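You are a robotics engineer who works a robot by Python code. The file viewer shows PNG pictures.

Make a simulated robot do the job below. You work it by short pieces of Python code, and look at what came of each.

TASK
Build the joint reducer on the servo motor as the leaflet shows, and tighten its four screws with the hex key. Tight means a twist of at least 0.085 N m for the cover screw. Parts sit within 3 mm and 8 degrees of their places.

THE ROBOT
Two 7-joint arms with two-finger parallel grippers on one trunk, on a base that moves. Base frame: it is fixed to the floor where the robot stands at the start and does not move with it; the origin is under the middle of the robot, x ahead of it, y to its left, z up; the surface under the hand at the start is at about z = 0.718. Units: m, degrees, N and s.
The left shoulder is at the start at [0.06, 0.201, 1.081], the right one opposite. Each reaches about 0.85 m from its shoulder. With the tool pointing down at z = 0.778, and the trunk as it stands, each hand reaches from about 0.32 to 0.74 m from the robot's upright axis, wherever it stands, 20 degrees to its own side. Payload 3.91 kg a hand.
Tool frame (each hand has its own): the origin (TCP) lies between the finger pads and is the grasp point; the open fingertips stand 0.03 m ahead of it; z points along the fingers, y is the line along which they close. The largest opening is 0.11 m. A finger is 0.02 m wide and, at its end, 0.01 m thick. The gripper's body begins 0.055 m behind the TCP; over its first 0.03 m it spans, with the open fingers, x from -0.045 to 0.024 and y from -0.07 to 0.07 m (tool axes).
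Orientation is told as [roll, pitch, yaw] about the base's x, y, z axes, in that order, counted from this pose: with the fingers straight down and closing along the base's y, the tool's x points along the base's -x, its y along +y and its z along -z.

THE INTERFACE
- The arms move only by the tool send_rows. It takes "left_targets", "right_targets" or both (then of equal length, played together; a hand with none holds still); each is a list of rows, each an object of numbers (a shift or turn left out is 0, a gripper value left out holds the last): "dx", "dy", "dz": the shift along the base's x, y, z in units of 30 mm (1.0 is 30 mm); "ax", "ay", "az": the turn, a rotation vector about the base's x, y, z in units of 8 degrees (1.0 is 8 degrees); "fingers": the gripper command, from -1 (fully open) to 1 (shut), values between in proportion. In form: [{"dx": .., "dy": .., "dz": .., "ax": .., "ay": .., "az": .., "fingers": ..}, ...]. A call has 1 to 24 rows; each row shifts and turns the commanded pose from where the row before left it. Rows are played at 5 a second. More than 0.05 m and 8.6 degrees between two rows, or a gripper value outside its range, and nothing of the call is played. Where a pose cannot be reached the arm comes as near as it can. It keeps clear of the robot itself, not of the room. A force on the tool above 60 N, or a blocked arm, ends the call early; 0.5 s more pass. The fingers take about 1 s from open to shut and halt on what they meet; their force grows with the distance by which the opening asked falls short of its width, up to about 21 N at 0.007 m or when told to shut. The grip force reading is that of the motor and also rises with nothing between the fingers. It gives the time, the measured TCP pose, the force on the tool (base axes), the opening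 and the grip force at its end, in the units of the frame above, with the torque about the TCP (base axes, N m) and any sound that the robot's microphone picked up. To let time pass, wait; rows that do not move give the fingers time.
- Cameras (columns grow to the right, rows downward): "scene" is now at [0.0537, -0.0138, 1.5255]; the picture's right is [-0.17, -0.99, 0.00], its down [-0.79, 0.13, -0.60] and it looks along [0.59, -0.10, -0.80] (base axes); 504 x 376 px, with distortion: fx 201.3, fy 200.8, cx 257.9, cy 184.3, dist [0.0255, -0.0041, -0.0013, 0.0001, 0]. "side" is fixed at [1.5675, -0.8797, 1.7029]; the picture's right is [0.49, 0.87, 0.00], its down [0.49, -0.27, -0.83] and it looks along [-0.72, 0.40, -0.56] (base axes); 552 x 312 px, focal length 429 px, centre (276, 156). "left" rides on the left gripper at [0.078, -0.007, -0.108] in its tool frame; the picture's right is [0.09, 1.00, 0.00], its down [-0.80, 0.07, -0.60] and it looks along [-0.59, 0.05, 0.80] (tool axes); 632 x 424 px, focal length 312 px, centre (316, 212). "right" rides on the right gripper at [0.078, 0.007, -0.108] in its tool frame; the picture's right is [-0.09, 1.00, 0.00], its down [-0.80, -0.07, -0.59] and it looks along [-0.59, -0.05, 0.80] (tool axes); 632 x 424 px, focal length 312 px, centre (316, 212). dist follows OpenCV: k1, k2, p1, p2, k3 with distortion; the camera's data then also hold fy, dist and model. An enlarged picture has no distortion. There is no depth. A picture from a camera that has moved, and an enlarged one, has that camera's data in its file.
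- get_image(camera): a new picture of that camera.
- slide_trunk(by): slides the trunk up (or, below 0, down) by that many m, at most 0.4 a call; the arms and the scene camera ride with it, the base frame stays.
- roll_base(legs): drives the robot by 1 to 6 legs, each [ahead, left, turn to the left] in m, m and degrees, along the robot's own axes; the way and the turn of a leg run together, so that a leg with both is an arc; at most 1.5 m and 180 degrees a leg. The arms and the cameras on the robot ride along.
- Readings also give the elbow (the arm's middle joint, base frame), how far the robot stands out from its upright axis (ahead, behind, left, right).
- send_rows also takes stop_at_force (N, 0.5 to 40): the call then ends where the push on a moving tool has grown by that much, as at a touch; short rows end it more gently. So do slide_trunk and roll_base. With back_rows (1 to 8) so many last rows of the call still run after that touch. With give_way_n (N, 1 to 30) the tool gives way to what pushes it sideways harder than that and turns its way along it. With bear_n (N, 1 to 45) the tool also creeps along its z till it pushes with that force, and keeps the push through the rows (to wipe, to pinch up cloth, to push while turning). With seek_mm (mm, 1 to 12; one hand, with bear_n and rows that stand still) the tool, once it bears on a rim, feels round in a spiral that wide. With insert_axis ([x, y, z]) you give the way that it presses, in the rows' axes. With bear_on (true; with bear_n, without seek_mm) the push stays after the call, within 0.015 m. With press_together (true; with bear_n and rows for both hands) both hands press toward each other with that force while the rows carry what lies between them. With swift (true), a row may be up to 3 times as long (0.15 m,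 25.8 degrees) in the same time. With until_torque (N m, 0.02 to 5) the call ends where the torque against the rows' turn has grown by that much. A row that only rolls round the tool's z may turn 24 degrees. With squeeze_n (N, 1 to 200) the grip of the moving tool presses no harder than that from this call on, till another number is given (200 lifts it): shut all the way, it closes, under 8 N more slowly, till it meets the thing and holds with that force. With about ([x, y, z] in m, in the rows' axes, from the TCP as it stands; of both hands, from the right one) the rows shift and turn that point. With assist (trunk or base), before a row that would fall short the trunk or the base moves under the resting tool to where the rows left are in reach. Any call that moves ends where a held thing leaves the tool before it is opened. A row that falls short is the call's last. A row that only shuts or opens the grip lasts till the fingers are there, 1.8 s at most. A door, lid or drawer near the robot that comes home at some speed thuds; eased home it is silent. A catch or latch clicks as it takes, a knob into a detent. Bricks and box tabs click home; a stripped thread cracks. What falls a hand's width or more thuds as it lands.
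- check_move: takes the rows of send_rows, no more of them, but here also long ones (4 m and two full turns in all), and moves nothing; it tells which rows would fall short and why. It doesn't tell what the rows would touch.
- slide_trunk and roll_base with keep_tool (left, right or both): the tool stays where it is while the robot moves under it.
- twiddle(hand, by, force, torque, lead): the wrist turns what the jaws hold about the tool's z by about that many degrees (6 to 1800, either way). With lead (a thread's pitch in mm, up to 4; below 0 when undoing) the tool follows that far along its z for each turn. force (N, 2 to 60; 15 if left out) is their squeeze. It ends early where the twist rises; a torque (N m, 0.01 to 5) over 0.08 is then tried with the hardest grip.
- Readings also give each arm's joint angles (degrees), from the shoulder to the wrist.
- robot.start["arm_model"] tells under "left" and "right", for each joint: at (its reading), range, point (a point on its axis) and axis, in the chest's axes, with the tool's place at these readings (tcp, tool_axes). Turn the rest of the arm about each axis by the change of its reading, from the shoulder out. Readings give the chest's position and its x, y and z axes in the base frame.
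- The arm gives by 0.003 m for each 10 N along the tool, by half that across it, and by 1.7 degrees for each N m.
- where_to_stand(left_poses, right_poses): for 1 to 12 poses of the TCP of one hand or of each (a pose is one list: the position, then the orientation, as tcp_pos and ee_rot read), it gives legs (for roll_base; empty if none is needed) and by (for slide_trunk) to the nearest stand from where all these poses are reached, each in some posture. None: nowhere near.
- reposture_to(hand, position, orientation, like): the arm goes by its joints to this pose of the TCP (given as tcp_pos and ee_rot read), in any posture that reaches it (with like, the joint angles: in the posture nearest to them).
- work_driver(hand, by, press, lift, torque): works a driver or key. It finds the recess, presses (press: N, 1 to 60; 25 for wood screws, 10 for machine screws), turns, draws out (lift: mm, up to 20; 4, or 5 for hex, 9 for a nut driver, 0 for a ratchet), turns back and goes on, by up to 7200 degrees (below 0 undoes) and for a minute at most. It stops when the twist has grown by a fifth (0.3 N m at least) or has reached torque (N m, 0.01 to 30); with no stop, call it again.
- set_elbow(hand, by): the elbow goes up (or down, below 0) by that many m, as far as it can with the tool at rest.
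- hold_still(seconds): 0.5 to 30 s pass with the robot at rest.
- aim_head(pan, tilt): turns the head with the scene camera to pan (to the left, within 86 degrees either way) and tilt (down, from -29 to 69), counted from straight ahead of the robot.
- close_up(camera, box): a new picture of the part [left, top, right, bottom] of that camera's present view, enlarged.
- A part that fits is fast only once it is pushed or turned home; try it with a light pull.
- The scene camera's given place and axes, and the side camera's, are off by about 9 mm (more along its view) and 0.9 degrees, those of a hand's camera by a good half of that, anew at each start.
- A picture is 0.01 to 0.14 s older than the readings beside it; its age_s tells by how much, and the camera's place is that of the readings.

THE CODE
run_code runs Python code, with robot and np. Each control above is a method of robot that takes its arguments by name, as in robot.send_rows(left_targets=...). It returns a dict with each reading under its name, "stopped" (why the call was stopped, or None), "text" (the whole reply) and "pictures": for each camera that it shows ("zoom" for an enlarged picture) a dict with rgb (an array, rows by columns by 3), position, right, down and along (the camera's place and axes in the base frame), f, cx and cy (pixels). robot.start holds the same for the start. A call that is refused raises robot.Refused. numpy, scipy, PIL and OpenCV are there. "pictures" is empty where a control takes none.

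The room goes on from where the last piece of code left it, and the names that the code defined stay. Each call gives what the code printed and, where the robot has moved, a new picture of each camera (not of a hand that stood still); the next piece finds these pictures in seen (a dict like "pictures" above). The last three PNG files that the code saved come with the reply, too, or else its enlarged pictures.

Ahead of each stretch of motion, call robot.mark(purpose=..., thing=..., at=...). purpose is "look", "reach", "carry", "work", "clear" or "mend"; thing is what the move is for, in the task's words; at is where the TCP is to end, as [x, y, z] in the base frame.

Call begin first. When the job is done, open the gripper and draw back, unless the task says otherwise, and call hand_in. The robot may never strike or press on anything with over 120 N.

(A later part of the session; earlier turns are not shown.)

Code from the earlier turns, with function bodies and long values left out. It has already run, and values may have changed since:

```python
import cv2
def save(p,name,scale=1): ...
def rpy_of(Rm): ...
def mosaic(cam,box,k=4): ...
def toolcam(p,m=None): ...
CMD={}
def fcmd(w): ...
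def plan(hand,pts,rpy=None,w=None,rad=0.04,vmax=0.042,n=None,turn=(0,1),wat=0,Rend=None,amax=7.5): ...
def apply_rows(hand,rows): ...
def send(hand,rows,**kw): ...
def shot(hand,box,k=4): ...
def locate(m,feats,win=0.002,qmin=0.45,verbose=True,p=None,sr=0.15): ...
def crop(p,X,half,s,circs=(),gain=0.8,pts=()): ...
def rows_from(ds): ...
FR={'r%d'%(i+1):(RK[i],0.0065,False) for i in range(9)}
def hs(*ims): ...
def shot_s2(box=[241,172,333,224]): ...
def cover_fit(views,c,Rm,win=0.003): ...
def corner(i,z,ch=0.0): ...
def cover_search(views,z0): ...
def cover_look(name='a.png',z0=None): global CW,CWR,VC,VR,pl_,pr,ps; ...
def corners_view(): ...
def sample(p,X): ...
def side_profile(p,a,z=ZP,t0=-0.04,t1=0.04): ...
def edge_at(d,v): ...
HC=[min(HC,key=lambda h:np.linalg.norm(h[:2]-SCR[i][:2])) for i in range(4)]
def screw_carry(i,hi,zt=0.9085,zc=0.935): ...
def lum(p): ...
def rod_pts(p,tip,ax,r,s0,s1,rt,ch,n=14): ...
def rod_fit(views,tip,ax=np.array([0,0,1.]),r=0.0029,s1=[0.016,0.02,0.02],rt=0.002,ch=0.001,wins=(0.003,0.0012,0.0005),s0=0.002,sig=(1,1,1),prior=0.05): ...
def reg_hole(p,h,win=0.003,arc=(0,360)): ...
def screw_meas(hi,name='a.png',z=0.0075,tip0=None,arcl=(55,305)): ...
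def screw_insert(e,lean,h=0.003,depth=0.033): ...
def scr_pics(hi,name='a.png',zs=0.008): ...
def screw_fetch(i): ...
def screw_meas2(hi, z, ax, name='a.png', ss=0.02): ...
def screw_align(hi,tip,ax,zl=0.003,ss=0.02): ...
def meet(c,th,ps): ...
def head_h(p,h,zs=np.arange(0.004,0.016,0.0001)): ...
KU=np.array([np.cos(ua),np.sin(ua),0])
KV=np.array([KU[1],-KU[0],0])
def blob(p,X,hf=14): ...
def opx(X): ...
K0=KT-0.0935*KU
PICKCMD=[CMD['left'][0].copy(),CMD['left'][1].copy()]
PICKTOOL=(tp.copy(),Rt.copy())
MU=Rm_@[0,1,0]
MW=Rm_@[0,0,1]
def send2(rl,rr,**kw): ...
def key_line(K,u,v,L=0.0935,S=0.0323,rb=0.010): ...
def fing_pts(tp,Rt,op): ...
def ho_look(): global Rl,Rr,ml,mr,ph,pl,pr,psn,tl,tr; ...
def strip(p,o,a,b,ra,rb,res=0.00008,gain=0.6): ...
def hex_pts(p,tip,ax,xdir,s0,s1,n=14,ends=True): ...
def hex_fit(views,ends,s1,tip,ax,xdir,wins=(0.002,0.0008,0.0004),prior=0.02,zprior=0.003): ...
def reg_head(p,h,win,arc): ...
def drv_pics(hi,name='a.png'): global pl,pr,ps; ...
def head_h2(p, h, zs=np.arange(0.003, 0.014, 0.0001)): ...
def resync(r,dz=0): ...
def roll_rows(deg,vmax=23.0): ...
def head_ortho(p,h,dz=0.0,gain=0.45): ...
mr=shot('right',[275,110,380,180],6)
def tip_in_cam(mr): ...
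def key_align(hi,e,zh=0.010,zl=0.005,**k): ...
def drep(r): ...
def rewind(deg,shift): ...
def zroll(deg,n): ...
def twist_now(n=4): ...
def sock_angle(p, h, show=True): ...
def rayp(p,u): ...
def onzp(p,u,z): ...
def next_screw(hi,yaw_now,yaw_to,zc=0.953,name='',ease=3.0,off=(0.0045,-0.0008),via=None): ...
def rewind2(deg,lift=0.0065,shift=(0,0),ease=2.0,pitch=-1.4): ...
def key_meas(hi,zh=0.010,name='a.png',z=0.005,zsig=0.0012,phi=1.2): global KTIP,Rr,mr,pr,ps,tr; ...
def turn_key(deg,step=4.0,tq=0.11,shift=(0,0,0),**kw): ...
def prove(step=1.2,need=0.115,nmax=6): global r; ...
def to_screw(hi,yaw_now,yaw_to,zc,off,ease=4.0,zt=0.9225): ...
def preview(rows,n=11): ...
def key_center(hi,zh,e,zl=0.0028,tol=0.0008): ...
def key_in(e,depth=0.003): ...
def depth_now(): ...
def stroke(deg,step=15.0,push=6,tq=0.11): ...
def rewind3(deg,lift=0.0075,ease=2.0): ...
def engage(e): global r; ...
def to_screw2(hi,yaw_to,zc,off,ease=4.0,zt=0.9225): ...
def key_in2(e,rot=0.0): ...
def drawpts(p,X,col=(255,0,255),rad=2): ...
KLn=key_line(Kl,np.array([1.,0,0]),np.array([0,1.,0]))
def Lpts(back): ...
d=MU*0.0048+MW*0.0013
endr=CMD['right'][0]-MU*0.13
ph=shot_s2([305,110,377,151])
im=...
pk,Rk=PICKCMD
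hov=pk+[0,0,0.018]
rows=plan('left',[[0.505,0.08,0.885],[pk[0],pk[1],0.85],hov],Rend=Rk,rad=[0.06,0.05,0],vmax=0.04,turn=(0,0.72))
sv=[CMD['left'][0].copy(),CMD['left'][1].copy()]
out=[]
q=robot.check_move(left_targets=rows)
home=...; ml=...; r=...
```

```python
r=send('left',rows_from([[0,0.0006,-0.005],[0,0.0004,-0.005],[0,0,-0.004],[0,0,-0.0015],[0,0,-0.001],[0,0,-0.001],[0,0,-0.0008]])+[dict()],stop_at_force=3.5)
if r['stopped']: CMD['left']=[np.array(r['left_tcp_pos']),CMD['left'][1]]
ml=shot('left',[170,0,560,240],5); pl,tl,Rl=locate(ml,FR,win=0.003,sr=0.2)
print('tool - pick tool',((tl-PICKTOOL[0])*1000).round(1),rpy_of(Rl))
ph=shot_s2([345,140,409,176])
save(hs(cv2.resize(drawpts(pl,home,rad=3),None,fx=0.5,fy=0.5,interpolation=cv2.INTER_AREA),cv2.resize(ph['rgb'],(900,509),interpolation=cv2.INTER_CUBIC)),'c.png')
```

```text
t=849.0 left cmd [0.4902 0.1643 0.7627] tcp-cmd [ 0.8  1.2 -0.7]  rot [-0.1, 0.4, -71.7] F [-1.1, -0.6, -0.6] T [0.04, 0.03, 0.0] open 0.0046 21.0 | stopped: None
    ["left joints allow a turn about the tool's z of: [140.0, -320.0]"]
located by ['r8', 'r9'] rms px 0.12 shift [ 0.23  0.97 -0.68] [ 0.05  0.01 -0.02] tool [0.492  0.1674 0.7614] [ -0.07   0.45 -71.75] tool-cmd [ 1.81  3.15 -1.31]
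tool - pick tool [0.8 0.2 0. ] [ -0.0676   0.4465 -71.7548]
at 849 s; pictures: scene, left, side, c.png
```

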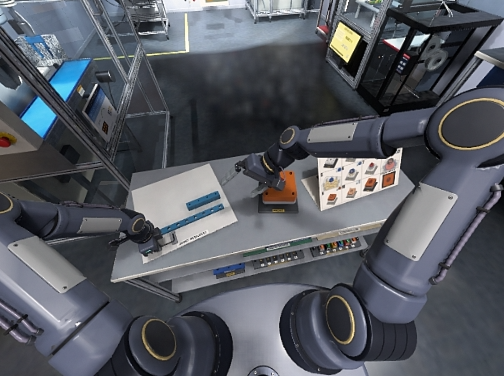

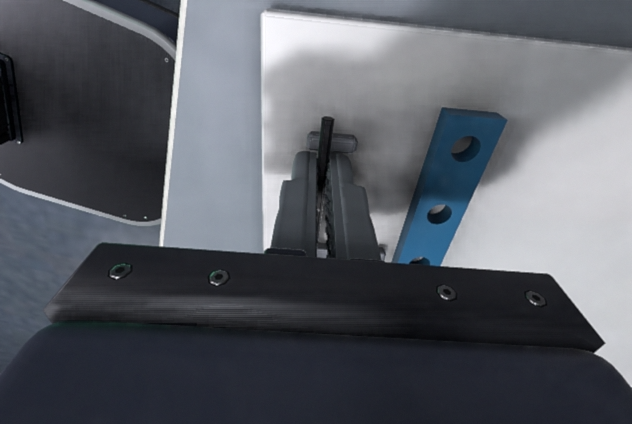

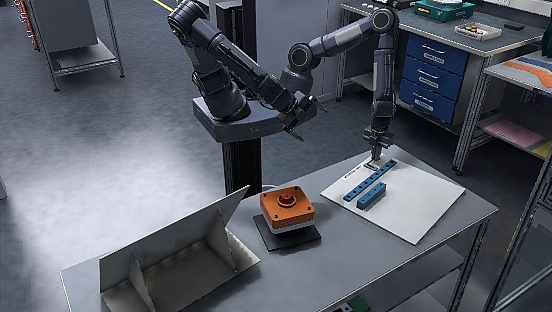

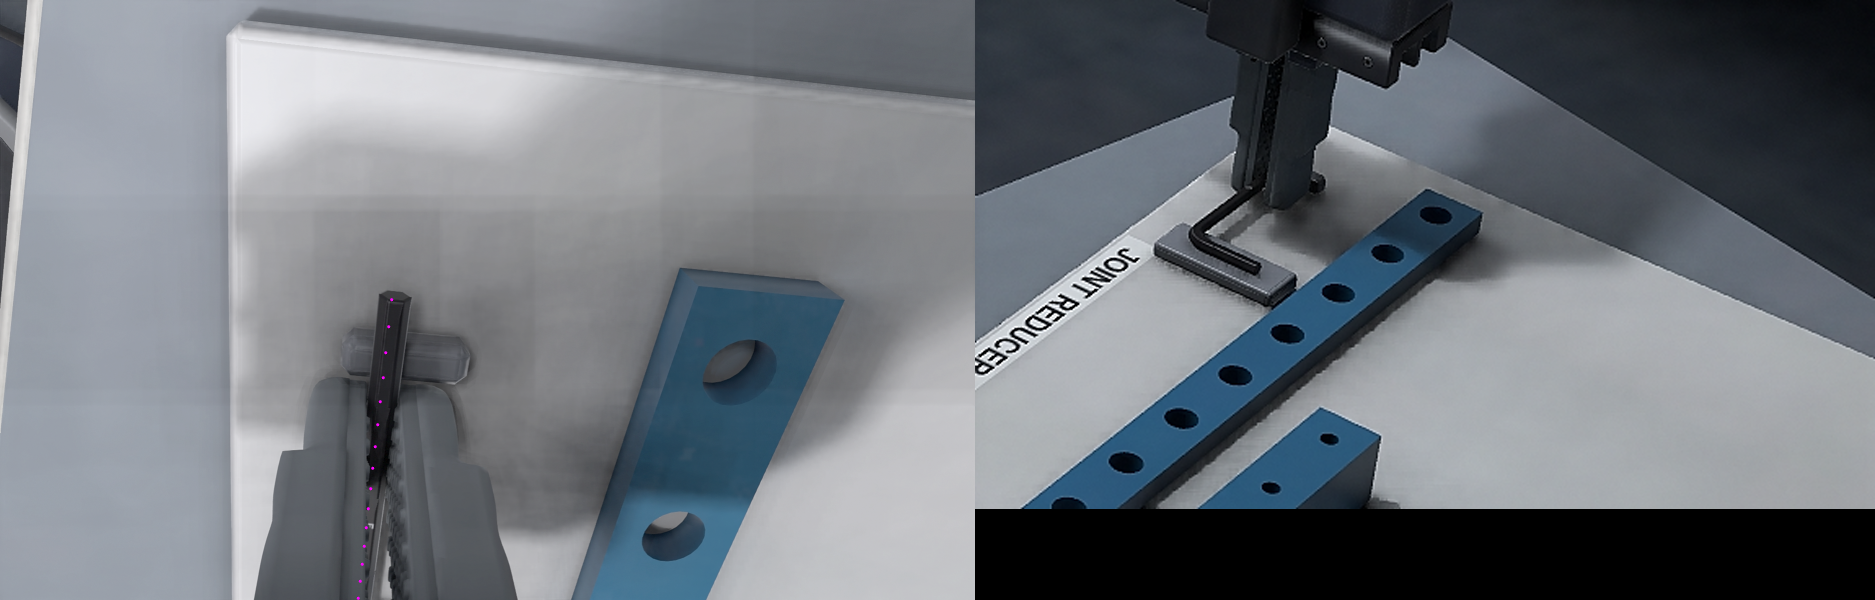

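```python
r=send('left',rows_from([[0,0,-0.0007],[0,0,-0.0006]]),stop_at_force=2.5)
if r['stopped']: CMD['left']=[np.array(r['left_tcp_pos']),CMD['left'][1]]
endl=CMD['left'][0]+[-0.01,0.0,0.15]
robot.mark(purpose='clear',thing='hex key',at=[float(x) for x in endl])
rows=plan('left',[CMD['left'][0]+[0,0,0.06],endl],rad=[0.03,0],vmax=0.035)
for i in range(len(rows)//2,len(rows)): rows[i]['fingers']=-1.0
r=send('left',[dict(fingers=fcmd(0.022))]+rows)
ml=shot('left',[200,40,460,260],4); pl,tl,Rl=locate(ml,FR,win=0.003,sr=0.2)
ph=shot_s2([345,140,409,176])
save(hs(cv2.resize(drawpts(pl,home,rad=1),None,fx=0.9,fy=0.9,interpolation=cv2.INTER_AREA),cv2.resize(ph['rgb'],(900,509),interpolation=cv2.INTER_CUBIC)),'c.png')
```

```text
t=850.1 left cmd [0.4902 0.1643 0.7614] tcp-cmd [-0.5  1.9  0.5]  rot [-0.1, 0.4, -71.7] F [-0.3, -0.5, 0.1] T [0.06, 0.01, 0.02] open 0.0046 20.9 | stopped: stopped in row 2 (left hand): the force on the tool changed by as much as was asked; the commanded pose now lies on the row's line, as far along as the tool got
    ["left joints allow a turn about the tool's z of: [140.0, -320.0]", "stopped in row 2 (left hand): the force on the tool changed by as much as was asked; the commanded pose now lies on the row's line, as far along as the tool got"]
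t=852.6 left cmd [0.4797 0.1662 0.9119] tcp-cmd [-1.4 -2.6 -1. ]  rot [0.2, 0.6, -71.8] F [-0.1, -0.7, -0.4] T [-0.03, 0.0, 0.02] open 0.1098 0.1 | stopped: None
    ["left joints allow a turn about the tool's z of: [130.0, -320.0]"]
located by ['r4', 'r5', 'r6', 'r7', 'r8', 'r9'] rms px 0.11 shift [ 0.91  1.49 -0.06] [ 0.1  -0.03  0.04] tool [0.4806 0.1659 0.911 ] [  0.24   0.53 -71.78] tool-cmd [ 0.86 -0.32 -0.94]
at 853 s; pictures: scene, left, side, c.png
```

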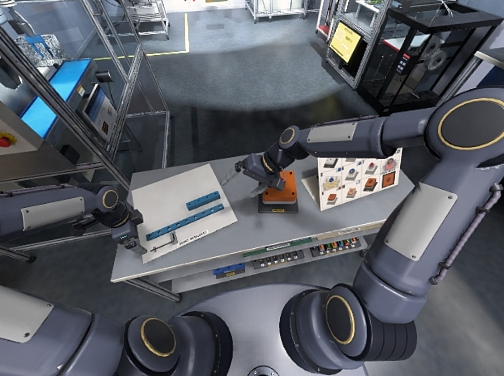

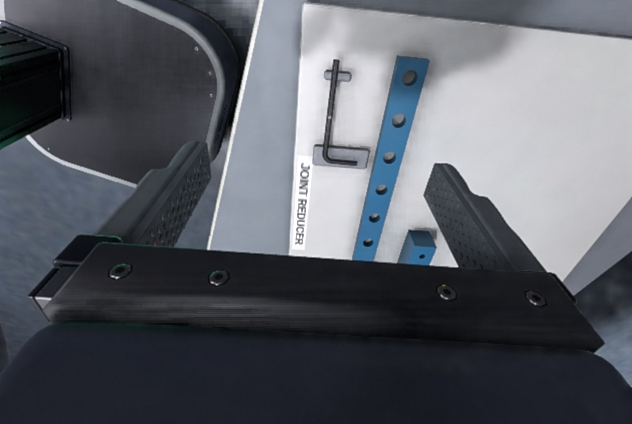

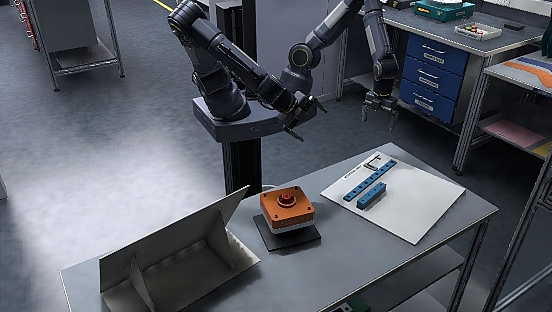

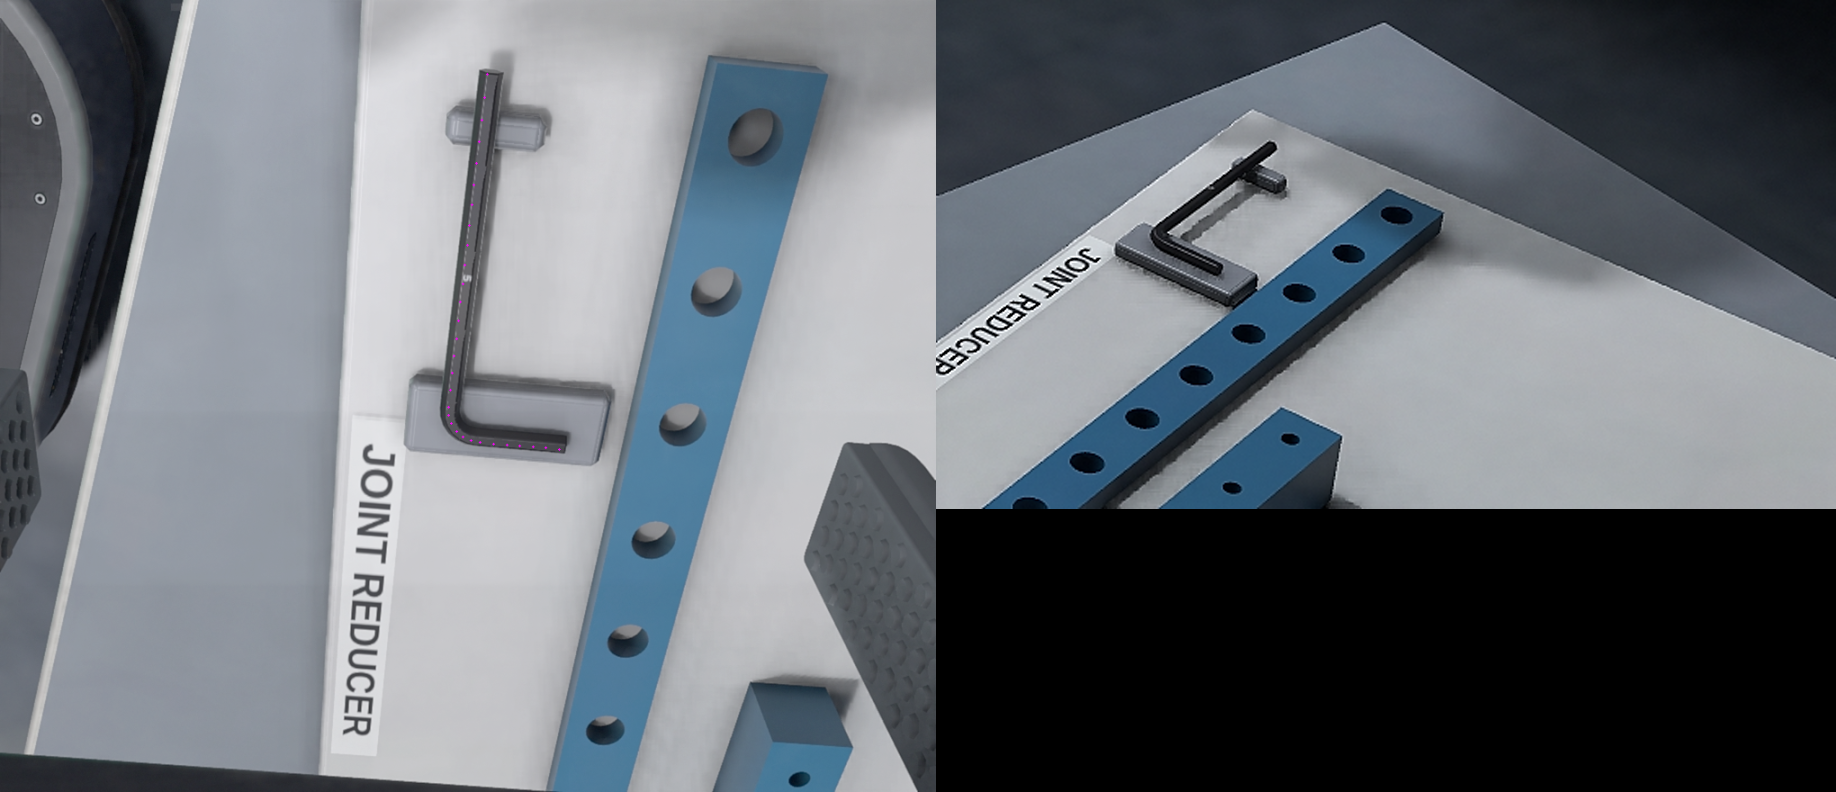

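```python
ps=shot_s2([241,170,333,222]); pw=shot_s2([235,178,340,256])
print([round(head_h2(ps,HC[i],zs=np.arange(0.004,0.009,0.0001))*1000,1) for i in range(4)])
save(hs(*[crop(ps,HC[i]+[0,0,0.004],40,5.5,gain=0.6) for i in range(4)]),'a.png')
s0=robot.start['pictures']['side']['rgb']; s1=robot.get_image(camera='side')['pictures']['side']['rgb']
save(hs(cv2.resize(s0[130:,40:510],None,fx=2,fy=2,interpolation=cv2.INTER_CUBIC),cv2.resize(s1[130:,40:510],None,fx=2,fy=2,interpolation=cv2.INTER_CUBIC)),'b.png')
sc=mosaic('scene',[300,118,408,212],6)
z=robot.close_up(camera='side',box=[235,175,345,255])['pictures']['zoom']['rgb']
save(hs(cv2.resize(z,None,fx=1.6,fy=1.6,interpolation=cv2.INTER_CUBIC),sc['rgb']),'c.png')
```

```text
[np.float64(6.0), np.float64(5.6), np.float64(5.5), np.float64(5.8)]
at 853 s; pictures: a.png, b.png, c.png
```

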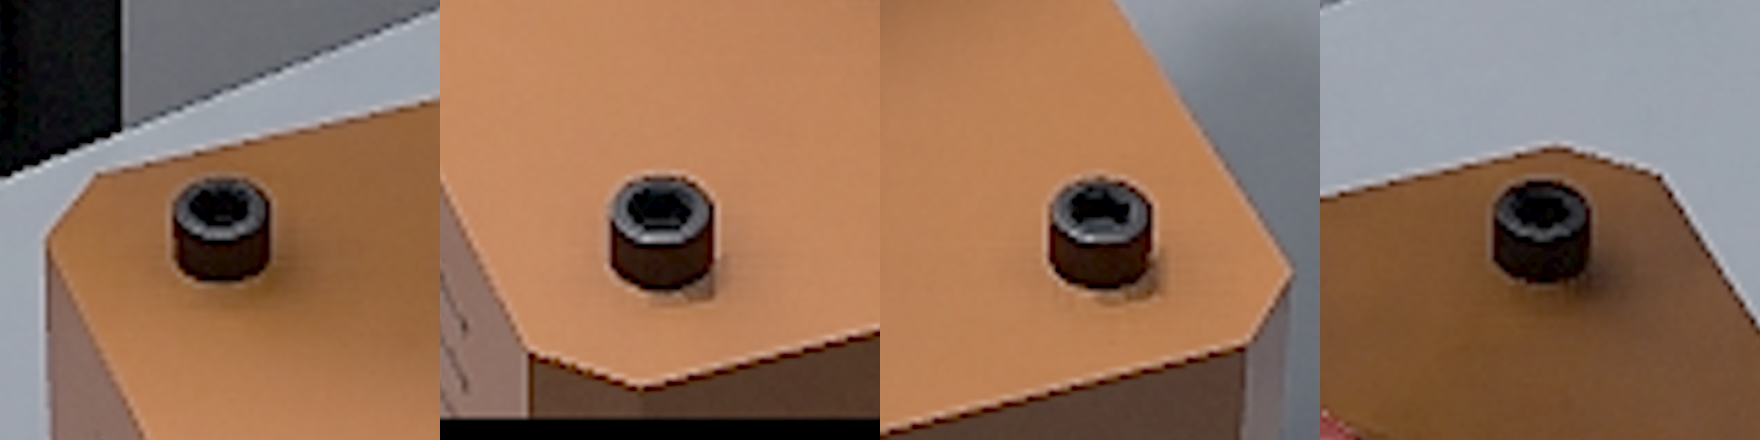

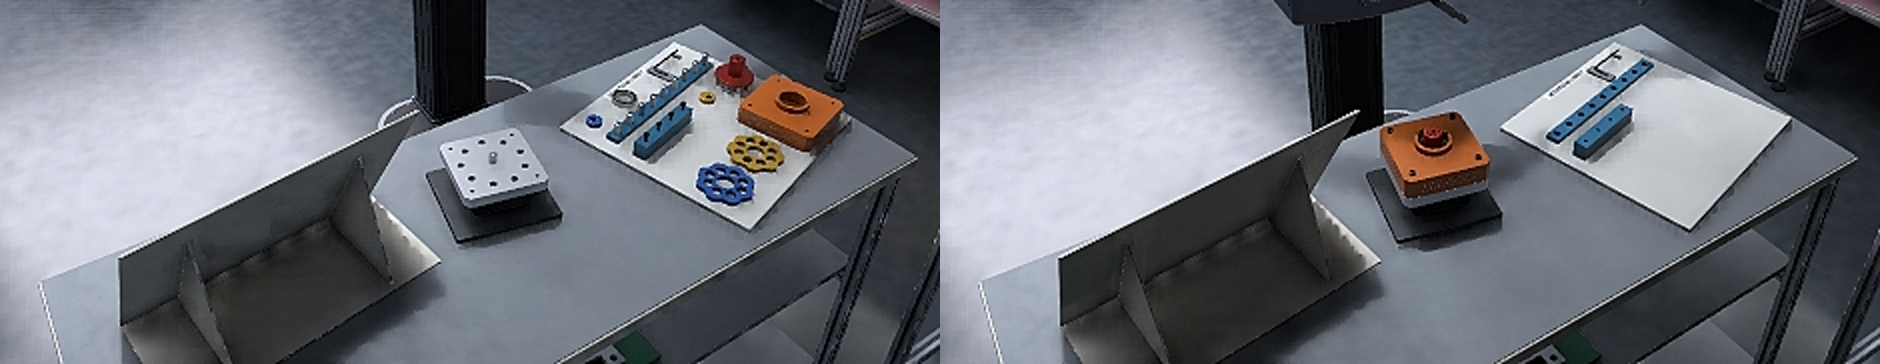

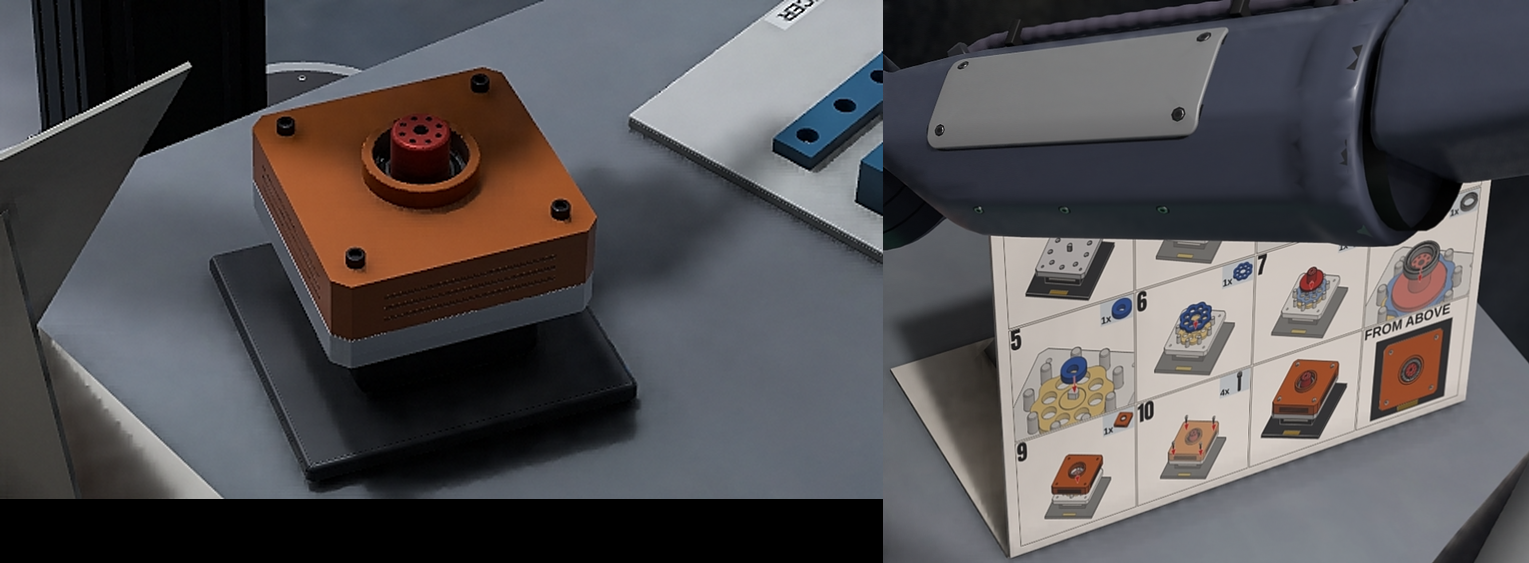

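Request:
hand_in()

```text
Handed in.
```

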